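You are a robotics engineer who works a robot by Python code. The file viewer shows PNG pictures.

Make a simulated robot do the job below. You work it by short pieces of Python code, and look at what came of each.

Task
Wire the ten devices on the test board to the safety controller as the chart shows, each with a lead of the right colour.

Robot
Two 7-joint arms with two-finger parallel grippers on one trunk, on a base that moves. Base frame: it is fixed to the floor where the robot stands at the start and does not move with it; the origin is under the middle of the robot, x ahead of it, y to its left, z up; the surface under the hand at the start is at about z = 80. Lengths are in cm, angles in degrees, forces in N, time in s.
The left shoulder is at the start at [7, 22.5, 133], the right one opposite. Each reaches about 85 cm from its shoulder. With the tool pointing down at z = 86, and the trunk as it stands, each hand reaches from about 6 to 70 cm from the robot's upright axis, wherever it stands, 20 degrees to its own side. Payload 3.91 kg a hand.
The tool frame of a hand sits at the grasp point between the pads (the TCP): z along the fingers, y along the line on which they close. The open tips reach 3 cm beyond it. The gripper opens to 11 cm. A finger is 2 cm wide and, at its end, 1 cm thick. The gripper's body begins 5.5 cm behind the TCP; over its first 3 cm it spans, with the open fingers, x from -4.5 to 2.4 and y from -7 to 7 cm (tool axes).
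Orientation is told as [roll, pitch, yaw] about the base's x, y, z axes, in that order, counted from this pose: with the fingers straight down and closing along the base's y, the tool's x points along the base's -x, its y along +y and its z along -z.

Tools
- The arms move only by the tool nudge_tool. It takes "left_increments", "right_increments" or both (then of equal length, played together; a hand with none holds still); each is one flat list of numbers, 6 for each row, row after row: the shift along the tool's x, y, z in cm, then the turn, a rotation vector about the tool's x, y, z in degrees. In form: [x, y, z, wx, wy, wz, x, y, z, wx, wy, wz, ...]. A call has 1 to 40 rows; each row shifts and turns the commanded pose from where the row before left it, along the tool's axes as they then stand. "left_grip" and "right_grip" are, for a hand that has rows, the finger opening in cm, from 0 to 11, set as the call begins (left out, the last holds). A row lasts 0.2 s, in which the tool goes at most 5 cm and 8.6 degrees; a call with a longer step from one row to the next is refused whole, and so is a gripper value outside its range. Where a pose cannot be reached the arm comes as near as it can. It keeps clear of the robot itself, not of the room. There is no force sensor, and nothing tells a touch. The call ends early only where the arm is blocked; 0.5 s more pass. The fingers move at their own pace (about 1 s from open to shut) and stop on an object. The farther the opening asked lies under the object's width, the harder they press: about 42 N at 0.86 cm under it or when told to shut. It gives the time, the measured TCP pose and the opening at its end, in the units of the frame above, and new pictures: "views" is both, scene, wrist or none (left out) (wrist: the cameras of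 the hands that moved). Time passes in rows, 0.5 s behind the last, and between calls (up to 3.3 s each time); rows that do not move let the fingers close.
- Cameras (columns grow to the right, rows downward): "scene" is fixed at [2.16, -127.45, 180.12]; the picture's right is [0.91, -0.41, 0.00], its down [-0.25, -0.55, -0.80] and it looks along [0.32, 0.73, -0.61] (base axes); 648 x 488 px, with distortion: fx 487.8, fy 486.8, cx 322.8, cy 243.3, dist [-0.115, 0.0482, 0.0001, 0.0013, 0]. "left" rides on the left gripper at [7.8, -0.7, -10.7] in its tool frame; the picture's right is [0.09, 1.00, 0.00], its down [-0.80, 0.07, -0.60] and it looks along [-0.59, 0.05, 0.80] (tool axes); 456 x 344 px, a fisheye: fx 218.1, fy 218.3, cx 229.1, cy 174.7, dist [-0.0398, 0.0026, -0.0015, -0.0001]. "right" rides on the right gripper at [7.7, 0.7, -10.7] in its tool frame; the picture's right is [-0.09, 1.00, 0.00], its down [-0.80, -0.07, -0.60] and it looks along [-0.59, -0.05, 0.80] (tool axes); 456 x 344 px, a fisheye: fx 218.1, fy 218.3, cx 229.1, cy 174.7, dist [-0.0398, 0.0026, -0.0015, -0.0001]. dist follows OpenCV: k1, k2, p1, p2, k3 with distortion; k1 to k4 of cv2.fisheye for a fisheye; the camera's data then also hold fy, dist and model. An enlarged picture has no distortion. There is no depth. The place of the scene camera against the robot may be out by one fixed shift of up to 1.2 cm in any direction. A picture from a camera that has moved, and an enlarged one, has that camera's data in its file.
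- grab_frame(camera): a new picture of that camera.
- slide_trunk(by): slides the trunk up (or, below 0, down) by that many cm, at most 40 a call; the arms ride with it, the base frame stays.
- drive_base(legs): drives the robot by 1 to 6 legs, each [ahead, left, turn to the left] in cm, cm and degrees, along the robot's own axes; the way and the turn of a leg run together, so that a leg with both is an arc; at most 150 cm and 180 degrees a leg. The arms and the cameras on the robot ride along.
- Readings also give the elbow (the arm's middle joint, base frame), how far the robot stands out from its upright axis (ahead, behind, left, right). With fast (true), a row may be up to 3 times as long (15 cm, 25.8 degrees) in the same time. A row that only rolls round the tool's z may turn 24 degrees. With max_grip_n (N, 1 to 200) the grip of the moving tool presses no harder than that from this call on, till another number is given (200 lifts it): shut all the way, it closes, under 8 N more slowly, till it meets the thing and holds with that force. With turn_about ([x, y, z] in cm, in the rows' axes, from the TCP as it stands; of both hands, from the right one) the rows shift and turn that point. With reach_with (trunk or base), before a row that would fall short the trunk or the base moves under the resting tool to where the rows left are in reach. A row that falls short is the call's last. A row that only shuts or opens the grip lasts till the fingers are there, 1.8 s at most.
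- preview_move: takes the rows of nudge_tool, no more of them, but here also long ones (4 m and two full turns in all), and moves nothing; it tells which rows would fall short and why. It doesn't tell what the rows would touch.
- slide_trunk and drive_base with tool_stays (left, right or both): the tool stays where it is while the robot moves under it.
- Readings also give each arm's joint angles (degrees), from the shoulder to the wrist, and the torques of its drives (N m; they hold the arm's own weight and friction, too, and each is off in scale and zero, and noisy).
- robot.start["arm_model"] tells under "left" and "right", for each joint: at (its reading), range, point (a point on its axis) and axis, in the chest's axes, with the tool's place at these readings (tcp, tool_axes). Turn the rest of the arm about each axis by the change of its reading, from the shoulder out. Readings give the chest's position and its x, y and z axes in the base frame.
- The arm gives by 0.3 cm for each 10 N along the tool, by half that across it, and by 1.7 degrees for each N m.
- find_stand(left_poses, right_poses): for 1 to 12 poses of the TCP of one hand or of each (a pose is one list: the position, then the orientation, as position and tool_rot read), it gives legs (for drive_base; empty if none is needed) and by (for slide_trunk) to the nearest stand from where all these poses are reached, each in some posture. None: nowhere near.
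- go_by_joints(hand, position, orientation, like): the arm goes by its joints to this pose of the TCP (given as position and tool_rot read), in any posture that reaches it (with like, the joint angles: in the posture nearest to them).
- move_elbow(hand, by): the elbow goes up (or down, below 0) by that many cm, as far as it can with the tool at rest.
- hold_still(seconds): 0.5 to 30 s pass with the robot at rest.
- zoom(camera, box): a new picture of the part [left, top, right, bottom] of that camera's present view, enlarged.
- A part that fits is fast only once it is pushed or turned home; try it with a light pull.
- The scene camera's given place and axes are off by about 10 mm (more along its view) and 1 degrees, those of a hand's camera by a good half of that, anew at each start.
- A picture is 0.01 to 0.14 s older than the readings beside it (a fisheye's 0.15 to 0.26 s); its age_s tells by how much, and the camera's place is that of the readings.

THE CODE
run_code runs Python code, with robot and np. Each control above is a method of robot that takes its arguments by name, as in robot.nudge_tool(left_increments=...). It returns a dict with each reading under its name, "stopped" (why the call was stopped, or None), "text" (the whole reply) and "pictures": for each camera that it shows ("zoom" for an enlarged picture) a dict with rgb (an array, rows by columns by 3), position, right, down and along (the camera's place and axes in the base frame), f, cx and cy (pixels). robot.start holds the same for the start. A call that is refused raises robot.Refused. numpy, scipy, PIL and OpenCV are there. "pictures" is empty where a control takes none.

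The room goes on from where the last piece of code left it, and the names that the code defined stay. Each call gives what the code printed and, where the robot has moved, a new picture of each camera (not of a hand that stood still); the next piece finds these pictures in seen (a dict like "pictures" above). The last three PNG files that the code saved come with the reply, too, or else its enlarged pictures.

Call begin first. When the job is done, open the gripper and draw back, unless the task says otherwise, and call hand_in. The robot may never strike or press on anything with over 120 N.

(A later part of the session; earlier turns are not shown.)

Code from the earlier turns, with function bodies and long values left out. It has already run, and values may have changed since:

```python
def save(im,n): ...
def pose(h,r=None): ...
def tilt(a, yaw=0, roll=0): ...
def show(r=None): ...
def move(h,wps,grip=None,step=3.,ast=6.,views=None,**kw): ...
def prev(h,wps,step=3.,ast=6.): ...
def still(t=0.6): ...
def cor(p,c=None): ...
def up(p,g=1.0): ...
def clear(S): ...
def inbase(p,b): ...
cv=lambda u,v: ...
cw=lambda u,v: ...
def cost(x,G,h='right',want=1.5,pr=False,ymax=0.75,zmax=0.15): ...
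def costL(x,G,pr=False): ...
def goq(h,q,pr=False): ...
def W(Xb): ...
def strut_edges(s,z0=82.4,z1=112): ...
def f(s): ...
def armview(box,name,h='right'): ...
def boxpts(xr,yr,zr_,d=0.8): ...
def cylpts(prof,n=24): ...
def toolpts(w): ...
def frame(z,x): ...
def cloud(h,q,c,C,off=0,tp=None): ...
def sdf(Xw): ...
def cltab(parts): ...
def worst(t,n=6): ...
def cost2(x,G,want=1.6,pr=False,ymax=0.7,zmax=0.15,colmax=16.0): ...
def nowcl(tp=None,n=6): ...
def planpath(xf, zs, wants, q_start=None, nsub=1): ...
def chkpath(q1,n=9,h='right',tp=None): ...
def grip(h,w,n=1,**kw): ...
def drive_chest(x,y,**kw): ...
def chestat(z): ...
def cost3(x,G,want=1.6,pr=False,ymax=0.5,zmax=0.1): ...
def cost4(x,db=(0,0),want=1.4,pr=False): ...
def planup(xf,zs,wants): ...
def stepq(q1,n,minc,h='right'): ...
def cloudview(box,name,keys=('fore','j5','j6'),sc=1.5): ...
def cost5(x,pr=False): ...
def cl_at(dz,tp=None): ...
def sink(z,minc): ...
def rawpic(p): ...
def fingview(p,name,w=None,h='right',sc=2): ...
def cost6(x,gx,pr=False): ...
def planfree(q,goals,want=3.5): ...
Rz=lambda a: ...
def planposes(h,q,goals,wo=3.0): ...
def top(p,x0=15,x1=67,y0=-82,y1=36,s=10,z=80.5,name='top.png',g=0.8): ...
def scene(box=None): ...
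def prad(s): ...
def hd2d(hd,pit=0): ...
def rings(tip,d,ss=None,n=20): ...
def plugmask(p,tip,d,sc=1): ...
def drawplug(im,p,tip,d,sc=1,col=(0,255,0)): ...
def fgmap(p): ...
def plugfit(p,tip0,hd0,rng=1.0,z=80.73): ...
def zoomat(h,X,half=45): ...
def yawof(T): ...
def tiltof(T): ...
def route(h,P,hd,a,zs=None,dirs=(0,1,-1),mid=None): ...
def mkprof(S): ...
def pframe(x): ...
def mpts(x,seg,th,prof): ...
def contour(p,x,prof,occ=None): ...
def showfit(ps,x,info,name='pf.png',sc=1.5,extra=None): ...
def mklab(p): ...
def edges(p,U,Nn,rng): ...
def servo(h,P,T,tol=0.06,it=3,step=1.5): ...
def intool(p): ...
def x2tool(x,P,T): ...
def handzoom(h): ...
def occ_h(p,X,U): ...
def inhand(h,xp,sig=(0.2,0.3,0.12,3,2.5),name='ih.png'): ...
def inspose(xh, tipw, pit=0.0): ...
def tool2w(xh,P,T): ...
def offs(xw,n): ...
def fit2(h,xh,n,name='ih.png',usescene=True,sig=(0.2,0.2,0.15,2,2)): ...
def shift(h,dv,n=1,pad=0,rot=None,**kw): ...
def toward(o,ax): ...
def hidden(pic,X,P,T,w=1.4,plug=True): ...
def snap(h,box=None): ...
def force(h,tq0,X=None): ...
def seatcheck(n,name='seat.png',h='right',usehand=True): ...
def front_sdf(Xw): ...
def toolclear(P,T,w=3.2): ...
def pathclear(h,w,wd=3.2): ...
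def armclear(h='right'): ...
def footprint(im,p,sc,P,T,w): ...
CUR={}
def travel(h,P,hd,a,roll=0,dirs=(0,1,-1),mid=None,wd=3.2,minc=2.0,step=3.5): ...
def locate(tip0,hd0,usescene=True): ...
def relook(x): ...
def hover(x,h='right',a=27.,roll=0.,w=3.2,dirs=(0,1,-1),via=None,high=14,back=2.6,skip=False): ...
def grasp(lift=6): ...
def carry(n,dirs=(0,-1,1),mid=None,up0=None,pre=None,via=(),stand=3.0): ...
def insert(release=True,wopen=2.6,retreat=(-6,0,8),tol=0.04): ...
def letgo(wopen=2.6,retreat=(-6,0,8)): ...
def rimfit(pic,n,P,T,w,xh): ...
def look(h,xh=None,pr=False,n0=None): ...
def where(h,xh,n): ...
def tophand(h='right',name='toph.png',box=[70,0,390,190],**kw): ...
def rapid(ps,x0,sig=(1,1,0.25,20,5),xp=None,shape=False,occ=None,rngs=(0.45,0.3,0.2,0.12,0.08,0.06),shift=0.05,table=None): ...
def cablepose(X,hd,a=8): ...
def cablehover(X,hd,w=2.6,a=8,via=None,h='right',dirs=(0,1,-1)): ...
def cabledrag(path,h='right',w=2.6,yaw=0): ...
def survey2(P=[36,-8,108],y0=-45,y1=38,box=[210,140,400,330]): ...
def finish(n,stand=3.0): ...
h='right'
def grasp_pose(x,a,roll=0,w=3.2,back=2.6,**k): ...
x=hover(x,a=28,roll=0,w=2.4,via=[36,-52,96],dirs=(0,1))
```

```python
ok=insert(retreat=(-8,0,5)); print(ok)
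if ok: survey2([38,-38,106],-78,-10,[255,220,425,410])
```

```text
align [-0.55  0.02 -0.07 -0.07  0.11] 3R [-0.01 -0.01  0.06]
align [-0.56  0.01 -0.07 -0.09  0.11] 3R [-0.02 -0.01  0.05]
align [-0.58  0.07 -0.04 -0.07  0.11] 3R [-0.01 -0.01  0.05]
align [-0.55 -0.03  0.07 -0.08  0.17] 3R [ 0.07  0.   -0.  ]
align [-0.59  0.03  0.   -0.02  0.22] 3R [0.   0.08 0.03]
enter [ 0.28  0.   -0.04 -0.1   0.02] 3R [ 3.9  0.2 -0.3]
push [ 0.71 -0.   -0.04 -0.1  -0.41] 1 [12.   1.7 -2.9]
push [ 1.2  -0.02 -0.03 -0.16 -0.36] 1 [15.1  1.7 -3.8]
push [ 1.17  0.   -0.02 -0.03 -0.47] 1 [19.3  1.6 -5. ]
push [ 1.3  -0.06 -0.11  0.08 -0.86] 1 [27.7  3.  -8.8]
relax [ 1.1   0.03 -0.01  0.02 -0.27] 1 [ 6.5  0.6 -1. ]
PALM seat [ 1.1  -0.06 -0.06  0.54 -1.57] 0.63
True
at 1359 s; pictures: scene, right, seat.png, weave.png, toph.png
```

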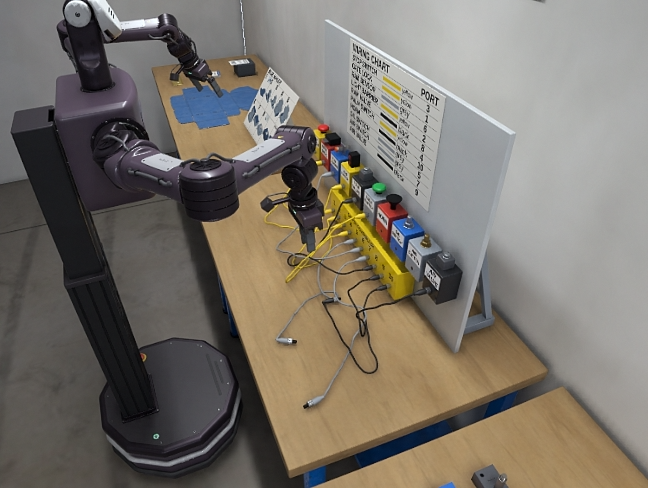

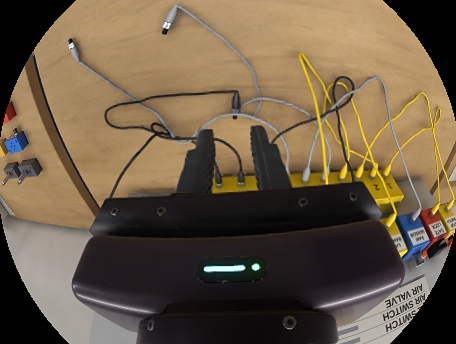

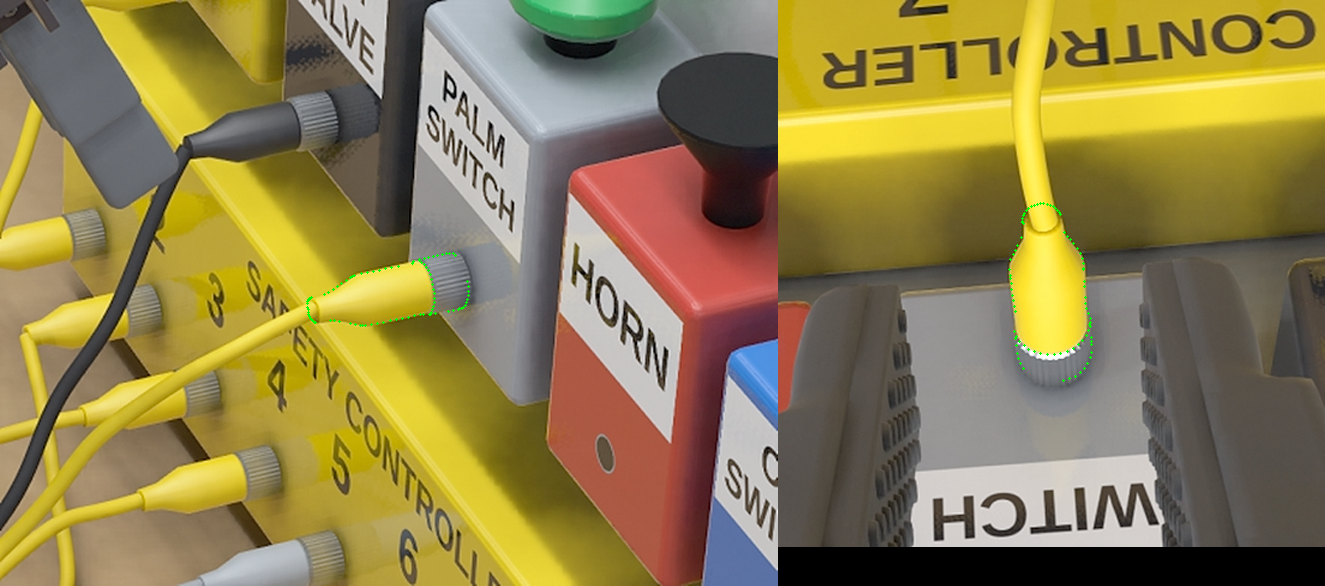

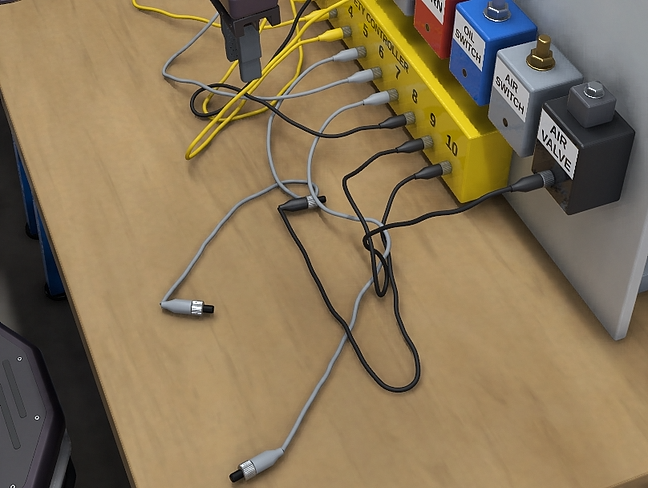

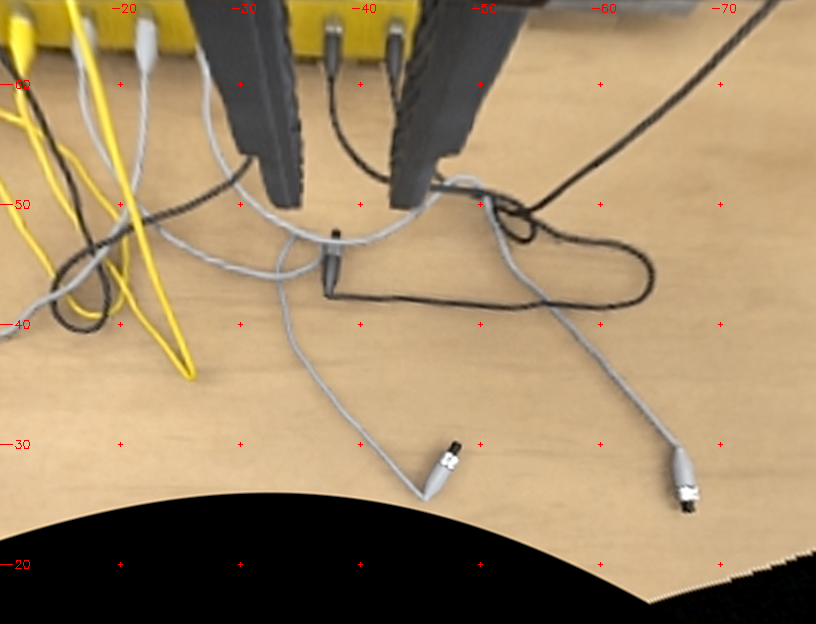

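```python
drive_chest(-7,-12); p=cablehover([42.1,-42.0],86,w=2.6,via=[39,-43,98])
```

```text
{'body/table': 8.96, 'body/plugs': 9.6}
at 1365 s; pictures: scene, right, left, hover.png
```

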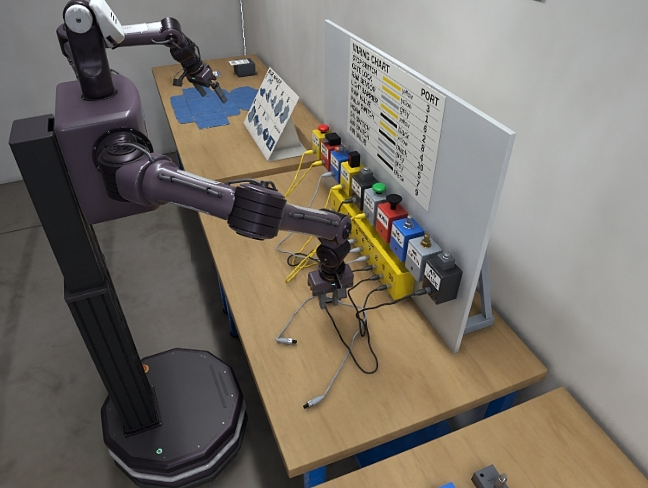

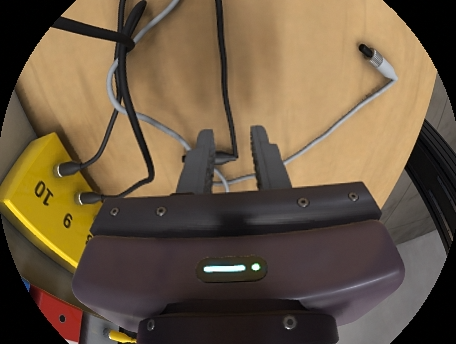

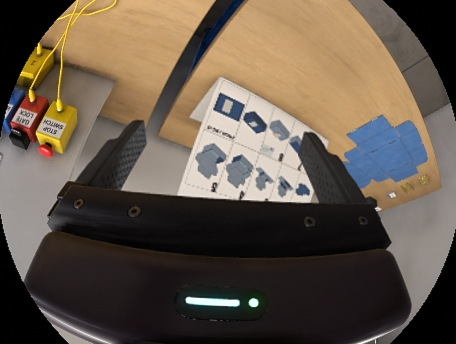

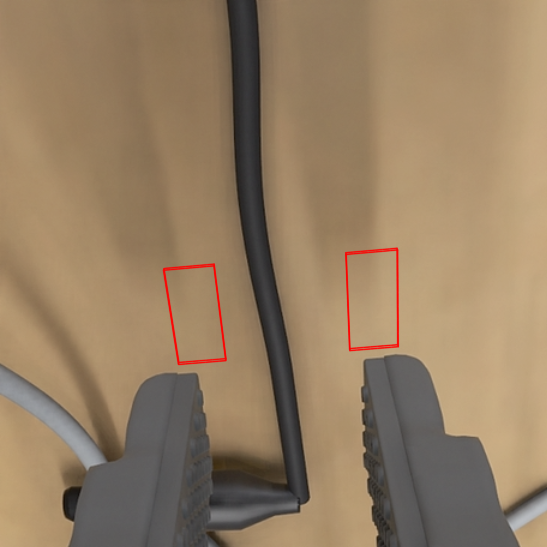

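```python
cabledrag([[-1,-0.5,0.3],[-4,-3.5,0.3],[-8,-5.5,0.2],[-8.5,-5.5,0.05]],w=2.4,yaw=8)
save(up(zoomat('scene',[38,-47,80.6],55)),'z1.png'); top(cor(snap('right')),18,54,-70,-26,20,name='toph.png')
```

```text
at [-0.07  0.07  0.05] [-0.6 -0.1  0.2]
w 0.38
w 0.41 F [-0.6  1.5 -6.4]
at 1374 s; pictures: scene, right, z1.png, toph.png
```

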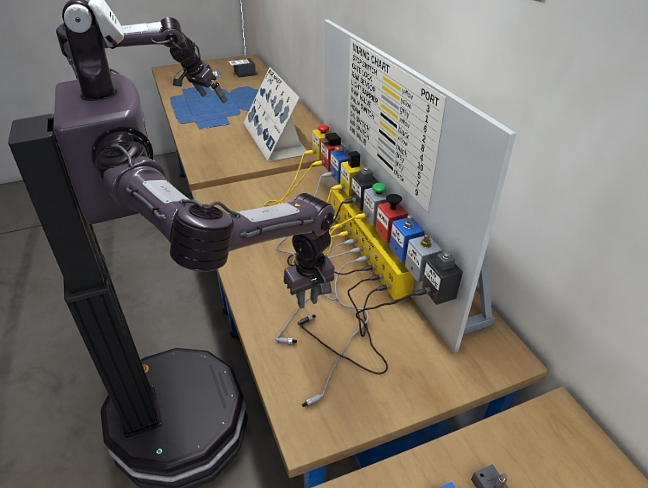

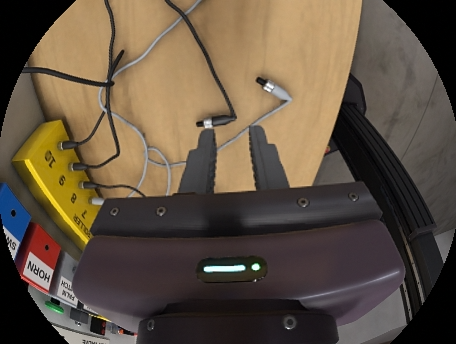

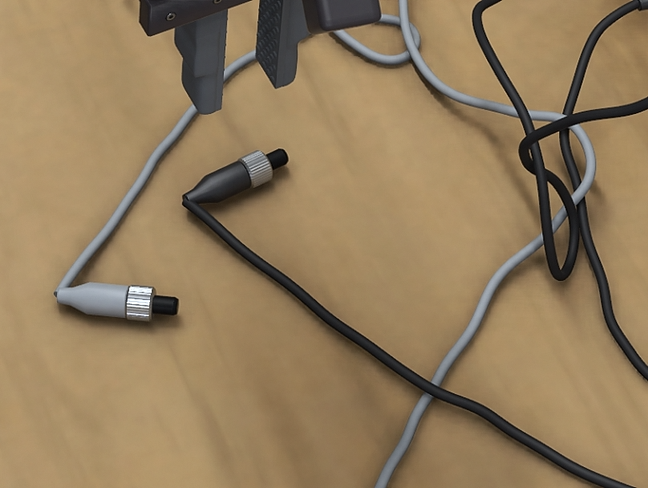

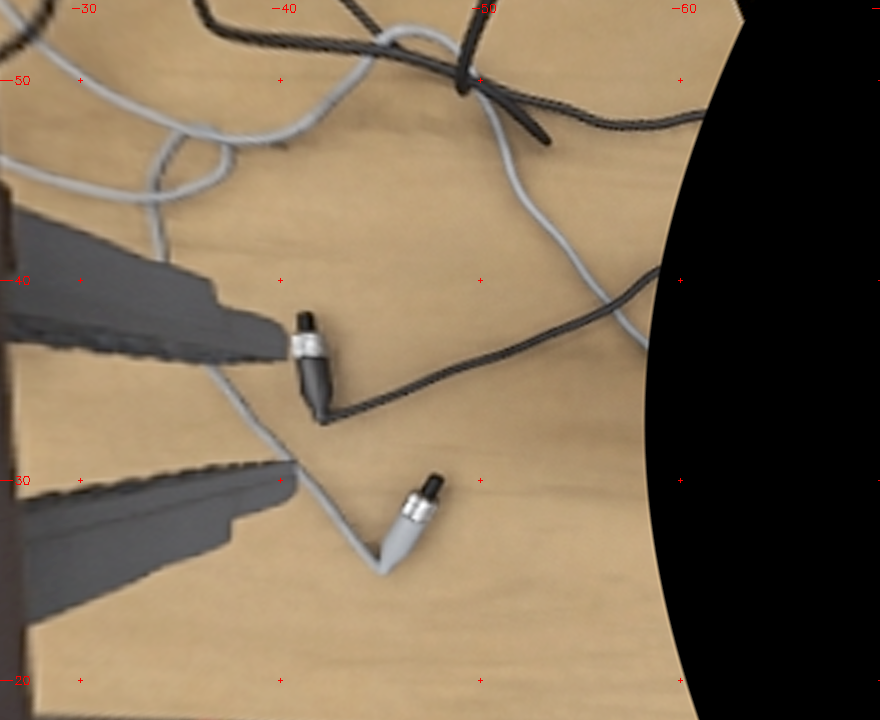

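```python
x=locate([38.5,-41.2],10); x=hover(x,a=28,roll=0,w=2.6,via=[32,-42,96],dirs=(0,))
```

```text
scene fit [ 38.32 -41.47  80.75   8.55   1.  ] 0.82 0.82
grasp clearance {'body/table': 7.03, 'j6/table': 16.21, 'fing/plugs': 19.55}
arm {'j6/table': 20.94, 'j5/table': 27.0} [74.8, 77.6, -119.3, 117.0, -20.4, -30.2, 100.8]
hover fit [ 38.31 -41.32  80.69   8.87   0.18] 0.91
at 1380 s; pictures: scene, right, hover.png
```

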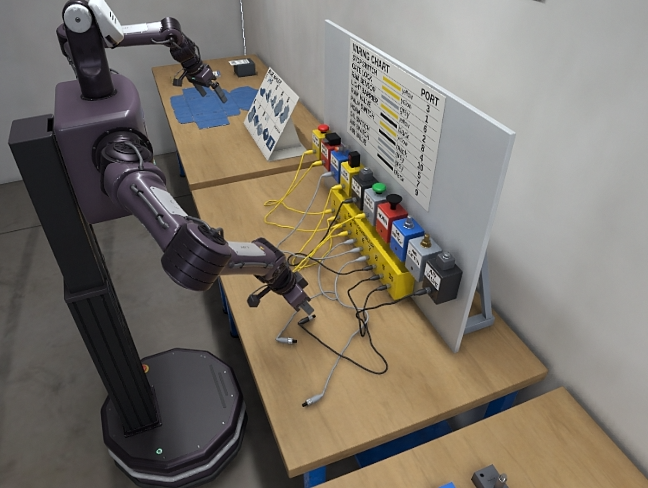

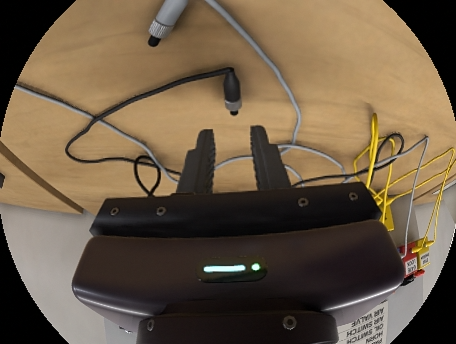

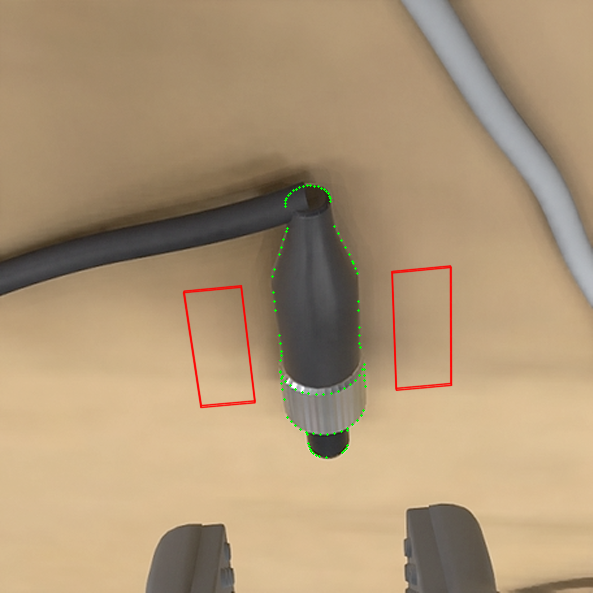

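```python
if grasp(5): carry('HORN',up0=[35,-42,101],pre=[46,-35.5,103.5],dirs=(0,))
```

```text
h0 0.22 F down [ 1.3  0.2 -2.3] width 1.36 1.36 prior [ 4.09  0.03 -2.29  0.3   1.92] inhand [ 3.99 -0.01 -2.29 -0.17  2.79] 0.87
arm {'j6/dev': 13.21, 'j6/board': 17.49} [93.9, 44.0, -107.4, 90.2, -56.2, -17.7, 135.9] w 1.36
holes 3 e [-0.09 -0.03 -0.03  0.02 -0.05 -0.03] inl 0.82 inhand [ 4.02 -0.   -2.3  -0.06  2.98] off [-2.79  0.1   0.19 -0.01  0.5 ]
at 1395 s; pictures: scene, right, ih.png, pre.png
```

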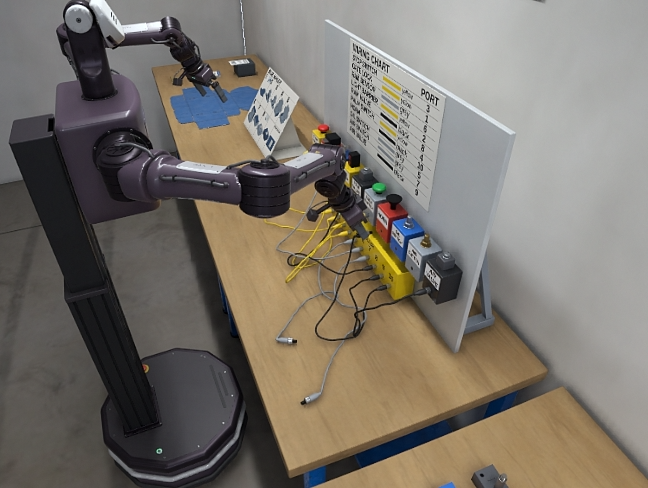

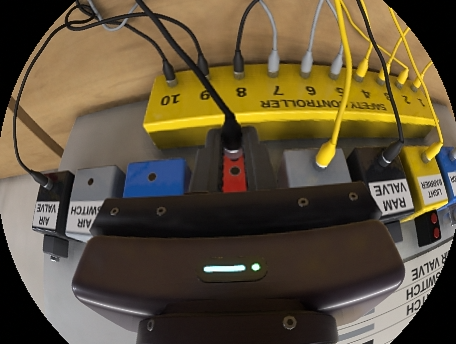

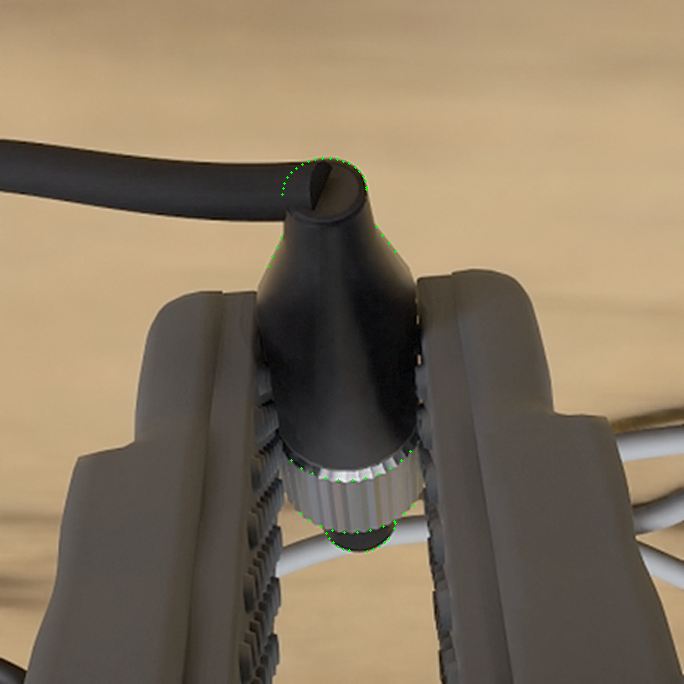

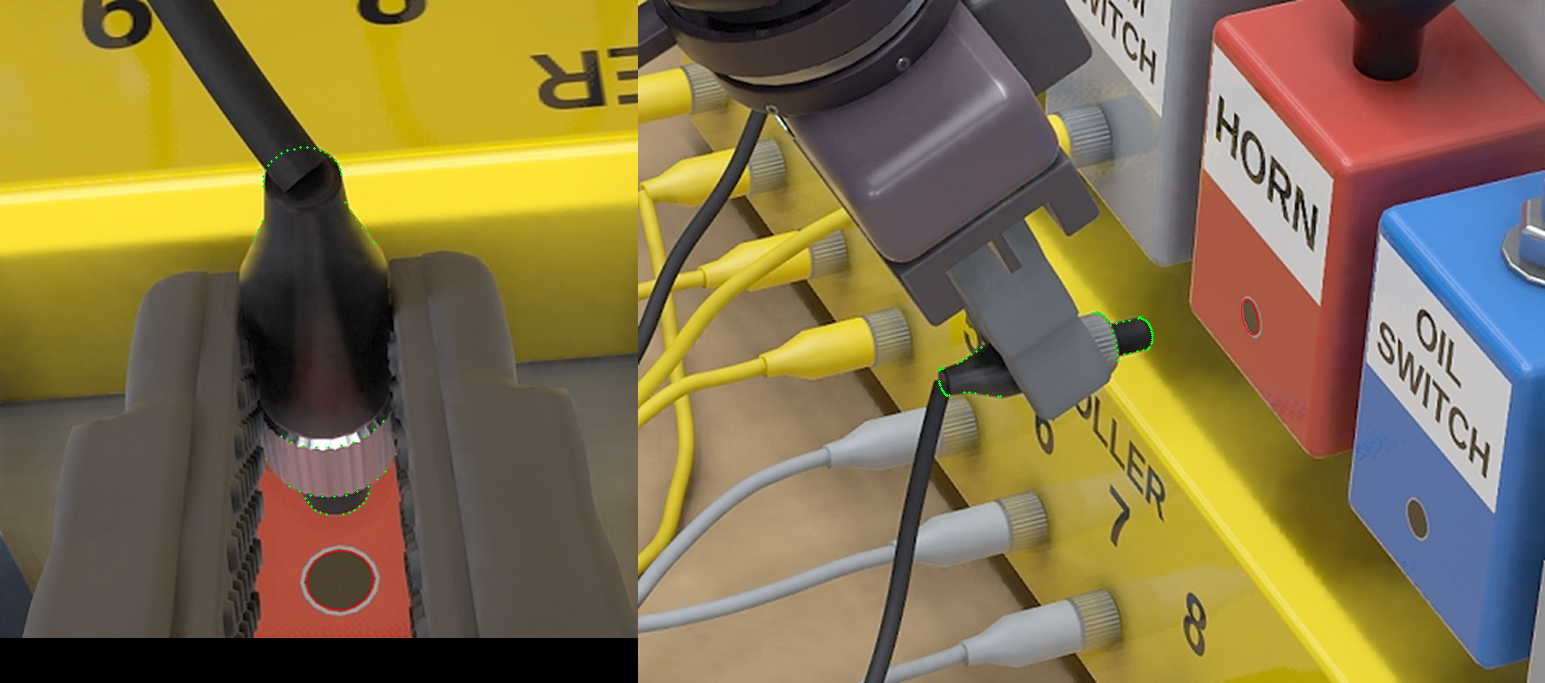

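```python
ok=insert(retreat=(-8,0,5)); print(ok)
if ok: survey2([35,-40,106],-78,-10,[255,220,425,420])
```

```text
align [-0.59  0.01 -0.15 -0.01  0.1 ] 3R [-0.07  0.06 -0.01]
align [-0.64  0.03  0.03  0.02 -0.04] 3R [-0.05 -0.05 -0.04]
enter [ 0.27  0.01  0.01 -0.05 -0.29] 1 [3.8 0.5 0.2]
push [ 0.7  -0.02 -0.04  0.03 -0.55] 1 [11.9  1.4 -2.2]
push [ 1.11  0.01 -0.01  0.12 -0.66] 1 [13.5  0.  -2.1]
push [ 1.23 -0.08 -0.09  0.17 -0.75] 1 [21.6  1.2 -6.1]
relax [ 1.11  0.   -0.02  0.05 -0.08] 1 [ 4.5  0.9 -1.1]
HORN seat [ 1.22 -0.02 -0.01  0.7  -0.67] 0.66
True
at 1412 s; pictures: scene, right, seat.png, weave.png, toph.png
```

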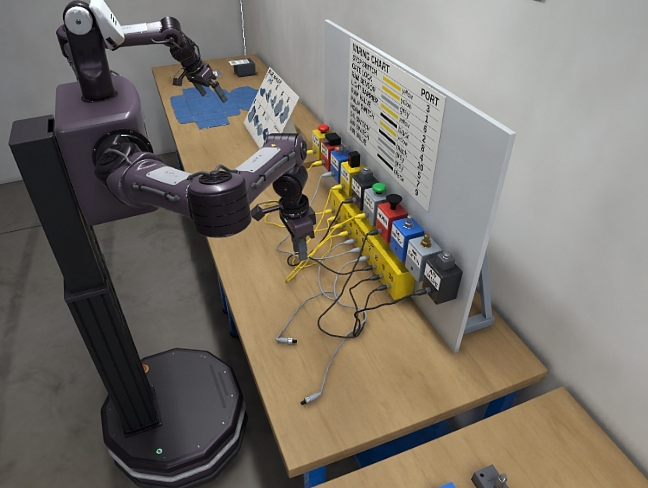

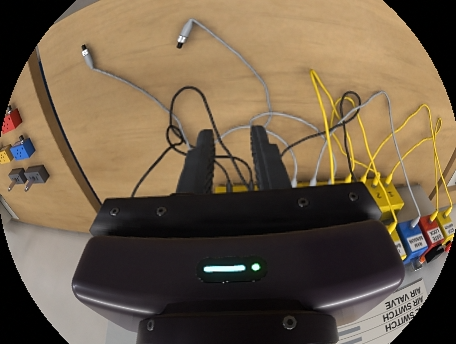

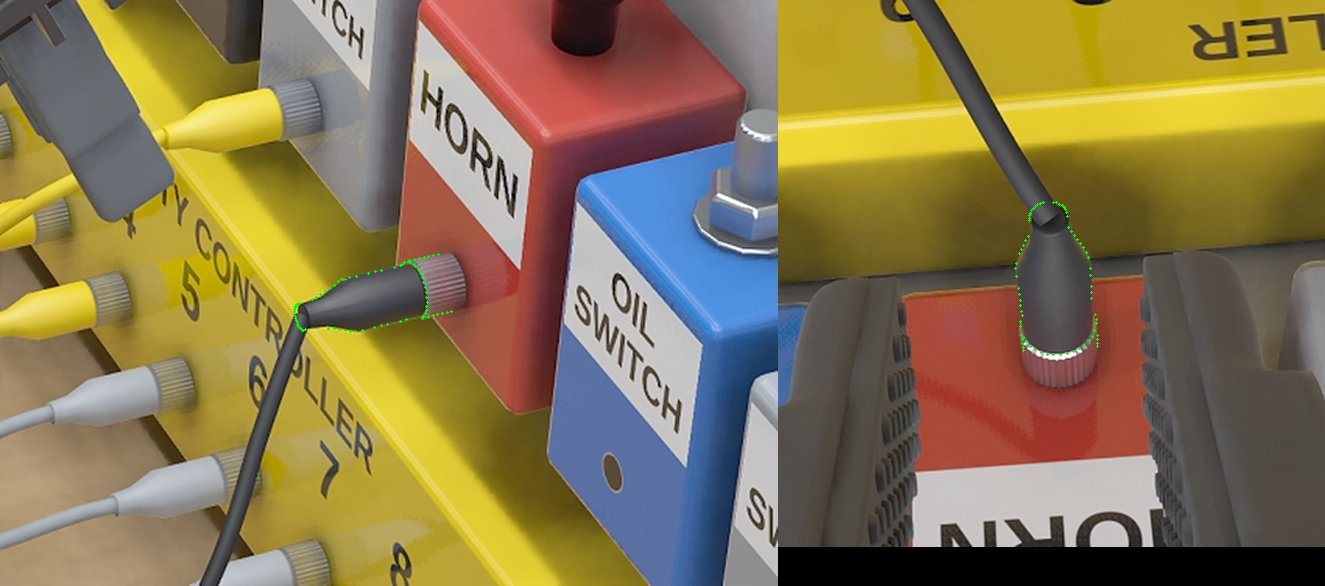

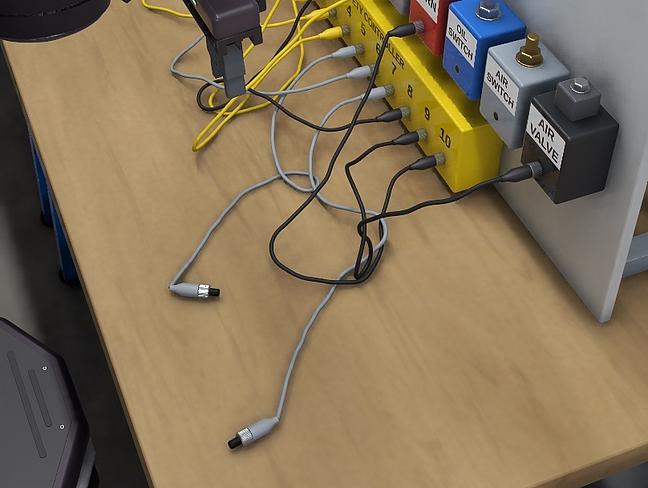

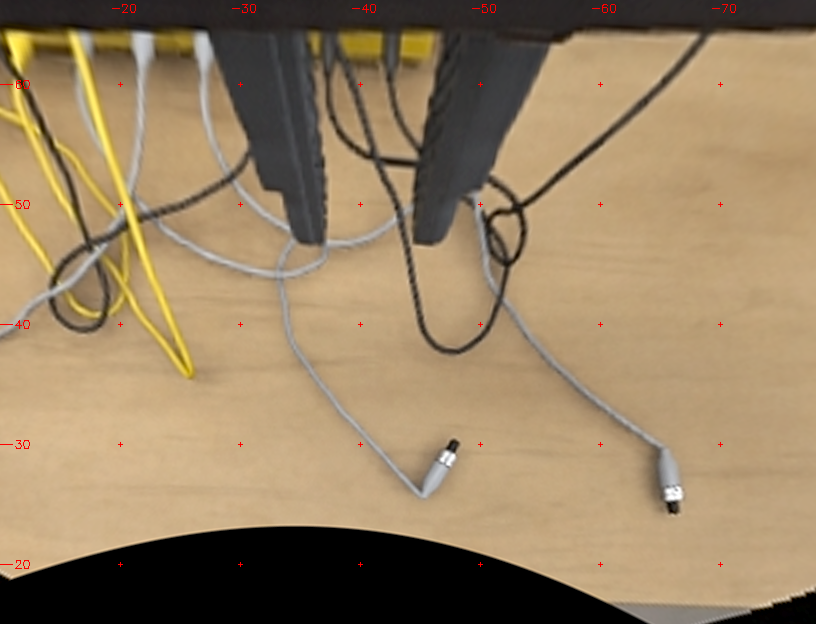

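```python
x=locate([30.3,-48],-30); x=hover(x,a=28,roll=0,w=2.3,via=[27,-48,94],dirs=(0,))
```

```text
scene fit [ 30.26 -48.1   80.66 -28.85  -2.15] 0.96 0.83
grasp clearance {'body/table': 7.03, 'j6/table': 16.21, 'fing/plugs': 26.77}
arm {'j6/table': 21.14, 'j5/table': 27.04} [77.3, 82.5, -126.3, 127.0, -28.3, -52.1, 139.9]
hover fit [ 30.08 -47.95  80.74 -30.78  -0.4 ] 0.89
at 1416 s; pictures: scene, right, hover.png
```

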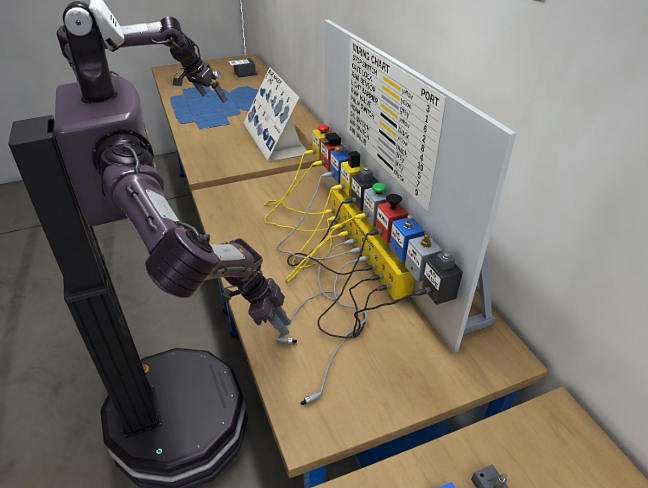

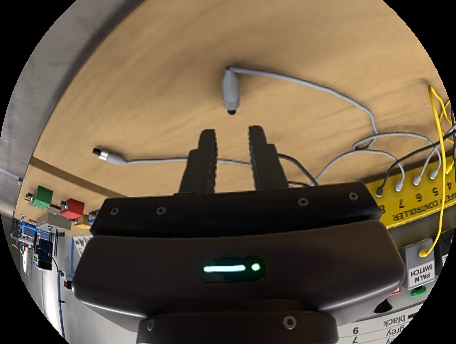

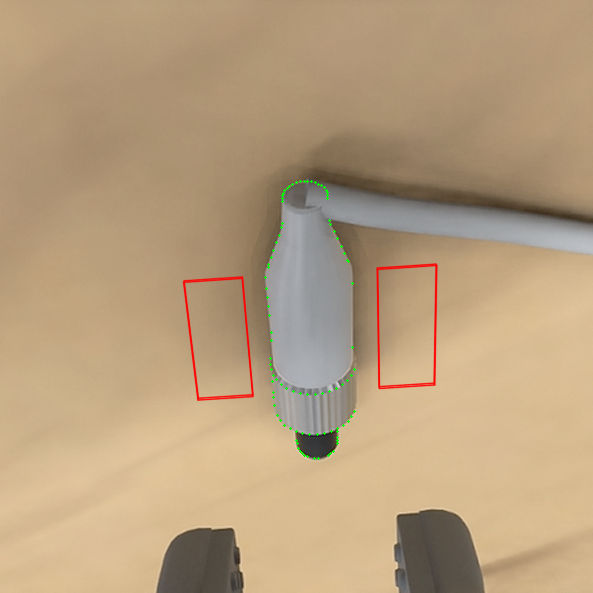

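```python
if grasp(5):
    P,T=pose(h); move(h,[(np.array([32,-44,98.]),tilt(27,-15)),(np.array([41,-43,106.]),tilt(26,-2))],step=2); still(0.8); show(); save(up(scene([270,200,440,370])),'weave.png')
```

```text
h0 0.31 F down [-1.1 -0.3 -2. ] width 1.35 1.35 prior [ 4.09  0.03 -2.22  0.3   1.51] inhand [ 4.09  0.01 -2.23 -0.08  1.93] 0.86
left [33.35, 42.57, 116.94] [-2.6, -26.9, 26.6] w 10.99 q [39.8, 115.0, -38.6, 111.9, -62.2, 5.4, 127.3] el [-7.08, 38.22, 141.63]
right [40.72, -42.9, 106.02] [0.1, -26.0, -2.3] w 1.35 q [92.1, 76.4, -95.4, 120.9, -68.1, -19.9, 133.4] el [9.02, -63.13, 131.82]
t 1426.0 base [-7.39, -11.96, 0.2] chest [-7.0, -12.08, 131.56] stopped None
at 1426 s; pictures: scene, right, ih.png, weave.png
```

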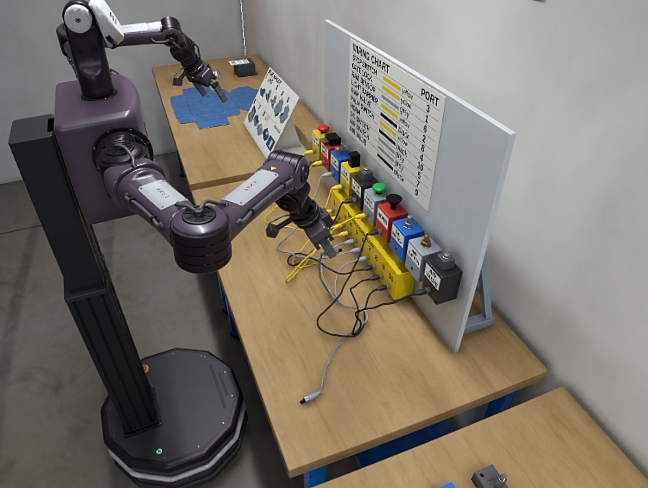

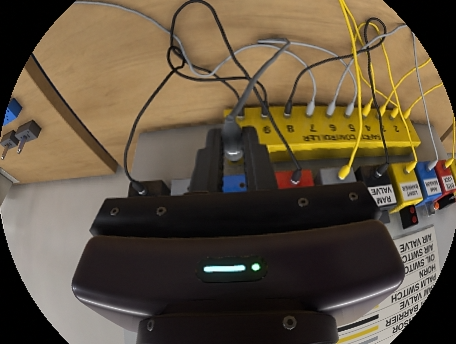

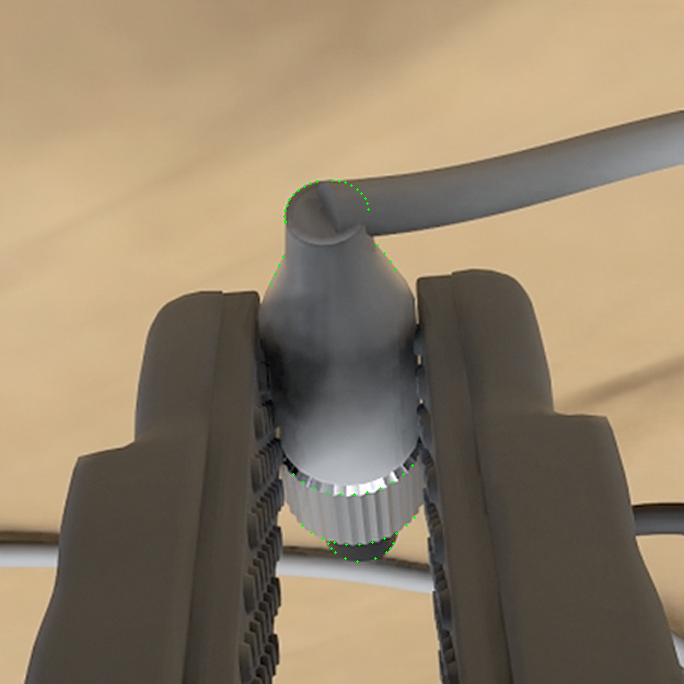

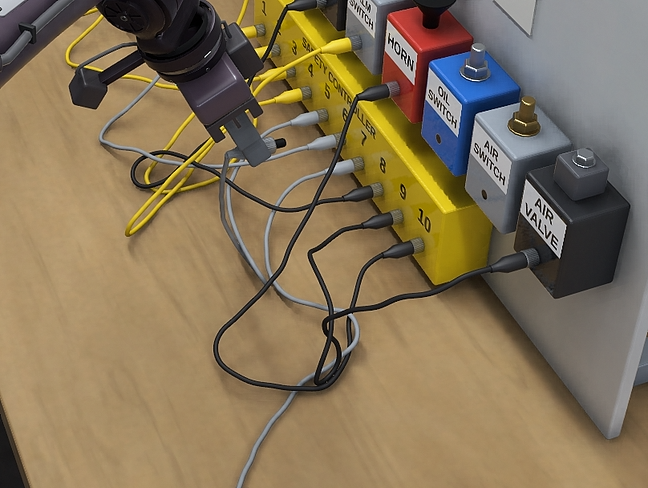

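```python
carry('OIL',up0=[43,-43,105.5],pre=[47,-42.8,103.5],dirs=(0,))
```

```text
arm {'j6/dev': 13.3, 'j6/board': 17.81} [89.4, 56.6, -100.8, 90.5, -55.2, -16.6, 122.8] w 1.35
holes 2 e [-0.08 -0.05 -0.03  0.03 -0.05  0.03] inl 0.92 inhand [ 4.22 -0.01 -2.27 -0.23  2.87] off [-2.75  0.09 -0.02 -0.22  0.87]
at 1430 s; pictures: scene, right, pre.png
```

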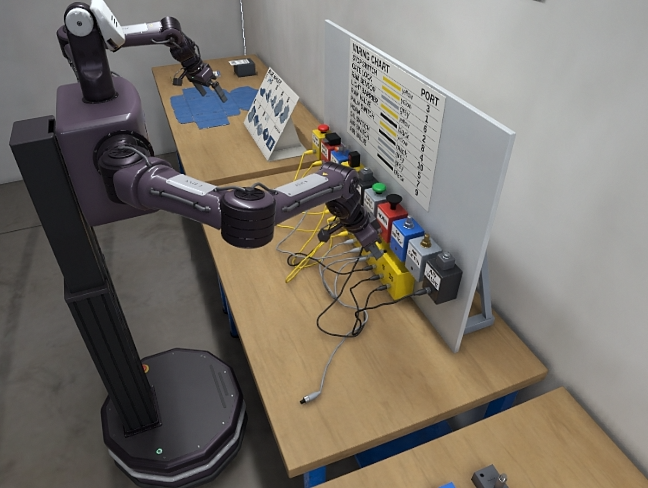

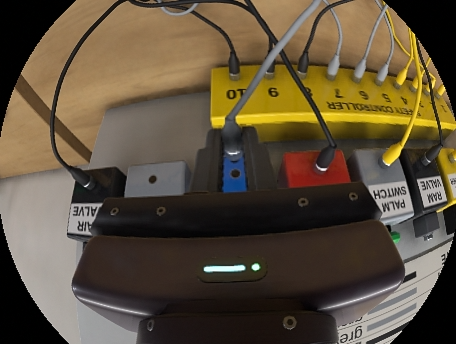

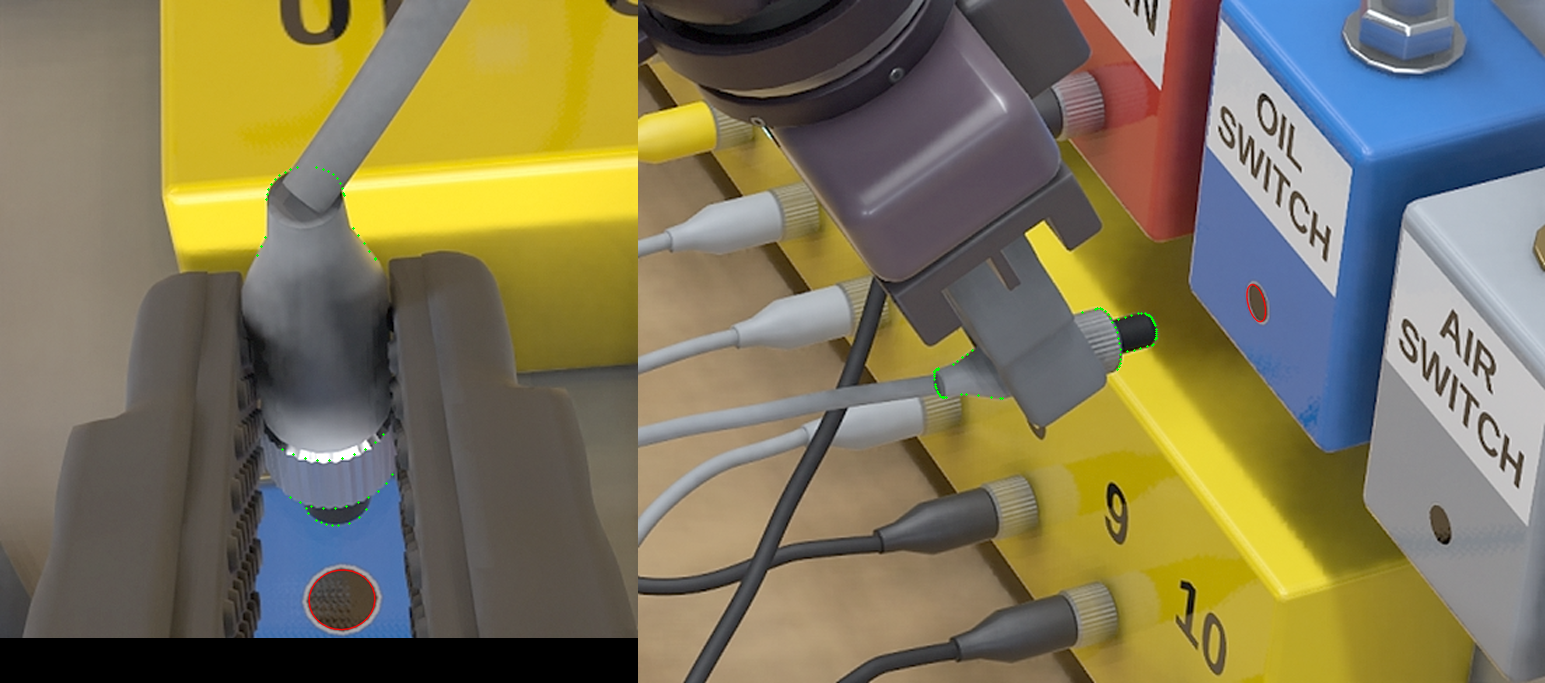

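```python
ok=insert(retreat=(-8,0,5)); print(ok)
if ok: survey2([34,-46,106],-78,-10,[255,220,425,420])
```

```text
align [-0.59 -0.04 -0.1  -0.19  0.24] 2R [-0.12 -0.01 -0.  ]
align [-0.64 -0.03  0.05 -0.18  0.28] 2R [ 0.01 -0.04  0.02]
align [-0.65 -0.   -0.03 -0.16  0.15] 2R [ 0.05 -0.09  0.01]
enter [ 0.26  0.01  0.03 -0.11  0.08] 1 [ 3.3  0.1 -1.8]
push [ 0.62  0.02  0.02  0.01 -0.47] 1 [11.8  0.3 -3.6]
push [ 1.08  0.04  0.03 -0.14 -0.5 ] 1 [13.   0.8 -4.1]
push [ 1.12  0.01  0.02 -0.09 -0.62] 1 [19.9  1.4 -5.9]
push [ 1.14  0.01  0.   -0.06 -0.97] 1 [29.3  1.2 -8.3]
relax [ 1.11 -0.    0.01 -0.05 -0.28] 1 [ 6.4  0.5 -0.6]
OIL seat [ 1.11 -0.05  0.05  0.06 -0.22] 0.9
True
at 1450 s; pictures: scene, right, seat.png, weave.png, toph.png
```

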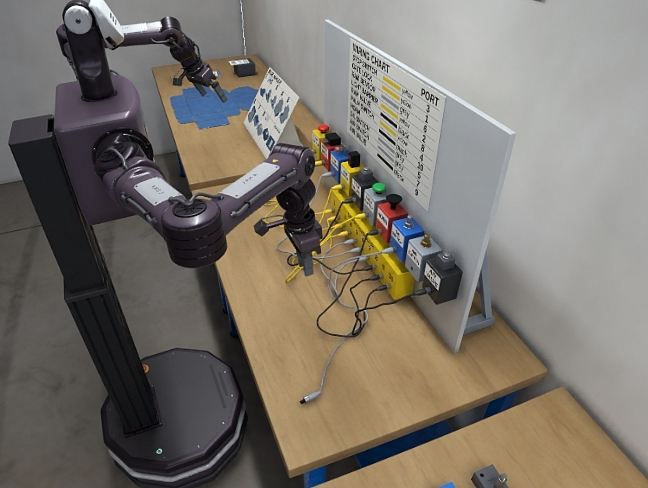

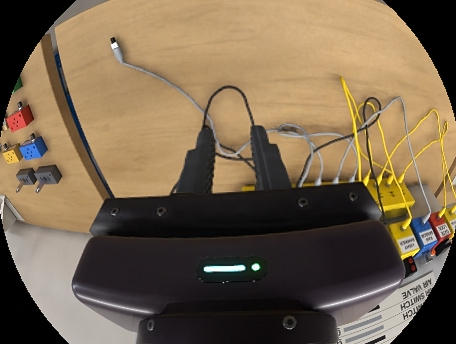

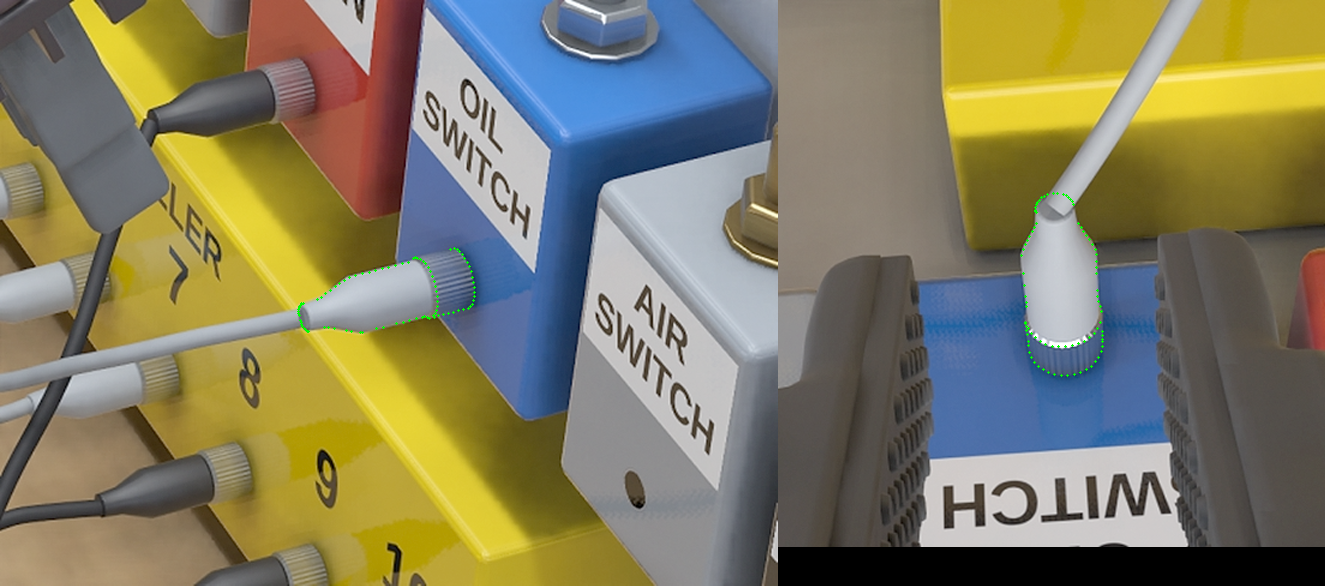

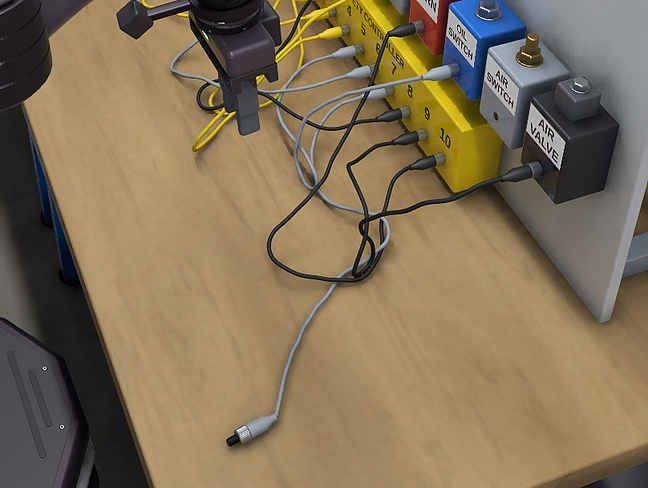

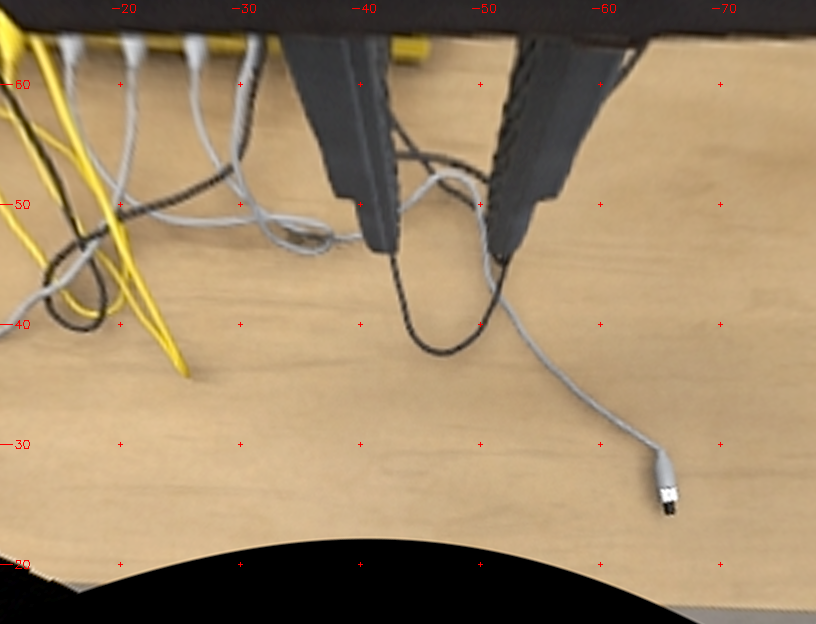

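```python
x=locate([24.3,-65.8],-172); drive_chest(-6.5,-22); x=hover(x,a=28,roll=0,w=2.8,via=[28,-64,93],dirs=(1,0))
```

```text
scene fit [  24.21  -65.93   80.67 -171.15   -0.67] 0.97 0.97
grasp clearance {'body/table': 7.03, 'j6/plugs': 14.43, 'body/plugs': 14.89}
arm {'j6/plugs': 16.29, 'j5/dev': 16.58} [87.8, 56.8, -128.1, 80.7, -77.1, 12.3, -76.4]
hover fit [  24.36  -65.75   80.76 -171.04   -0.27] 0.86
at 1460 s; pictures: scene, right, left, hover.png
```

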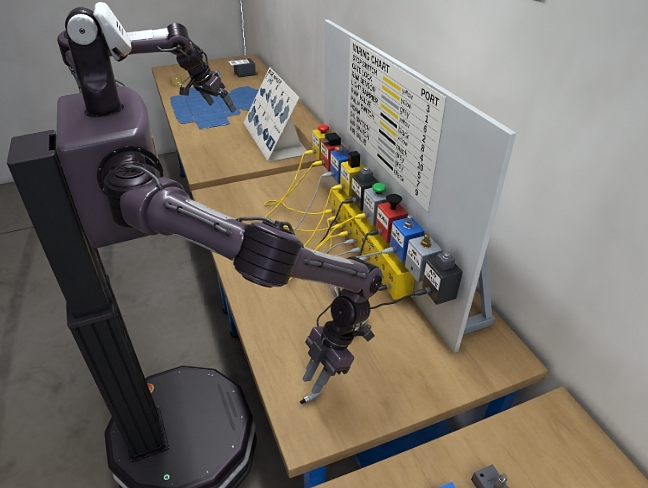

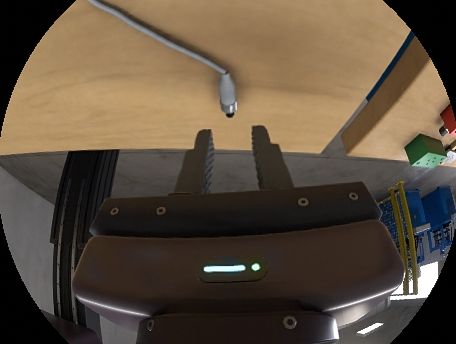

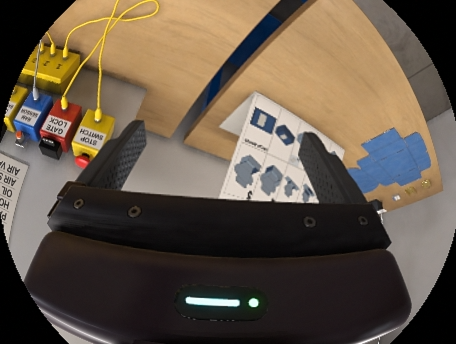

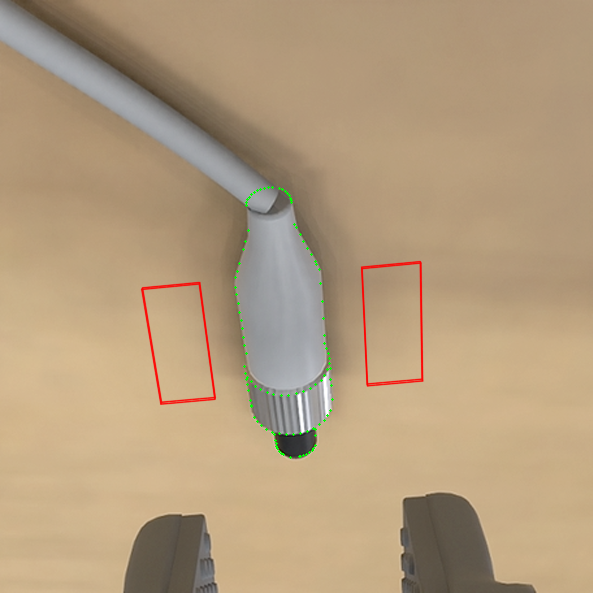

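```python
if grasp(5):
    P,T=pose(h); y0=yawof(T)
    ww=[(np.array([31,-62,95.]),tilt(18,y0)),(np.array([37,-57,104.]),tilt(6,y0-15))]+[(np.array([38,-56,105.]),tilt(5,y0-15-38*i)) for i in range(1,4)]+[(np.array([41,-54,105.]),tilt(15,20)),(np.array([43,-53,104.5]),tilt(25,-2))]
    t=prev(h,ww,4,8.5); print(t,pathclear(h,ww,1.4))
    if 'every' in t:
        move(h,ww,step=2,ast=6); still(0.8); show(); save(up(scene([290,220,460,390])),'weave.png')
```

```text
h0 0.3 F down [-0.4  0.1 -0.4] width 1.36 1.35 prior [ 4.09  0.03 -2.23  0.3   1.5 ] inhand [ 4.08  0.   -2.25 -0.02  1.44] 0.87
every row is in reach {'body/plugs': 11.47}
left [33.9, 32.64, 116.91] [-2.6, -26.9, 26.8] w 10.99 q [40.2, 114.8, -38.3, 111.7, -63.0, 5.5, 127.2] el [-6.47, 28.16, 141.2]
right [43.04, -53.09, 104.39] [-0.4, -25.1, -1.9] w 1.36 q [102.4, 72.3, -109.3, 116.6, -63.7, -18.2, 133.2] el [11.49, -72.35, 133.14]
t 1476.0 base [-6.89, -22.54, 0.3] chest [-6.43, -22.22, 131.45] stopped None
at 1476 s; pictures: scene, right, ih.png, weave.png
```

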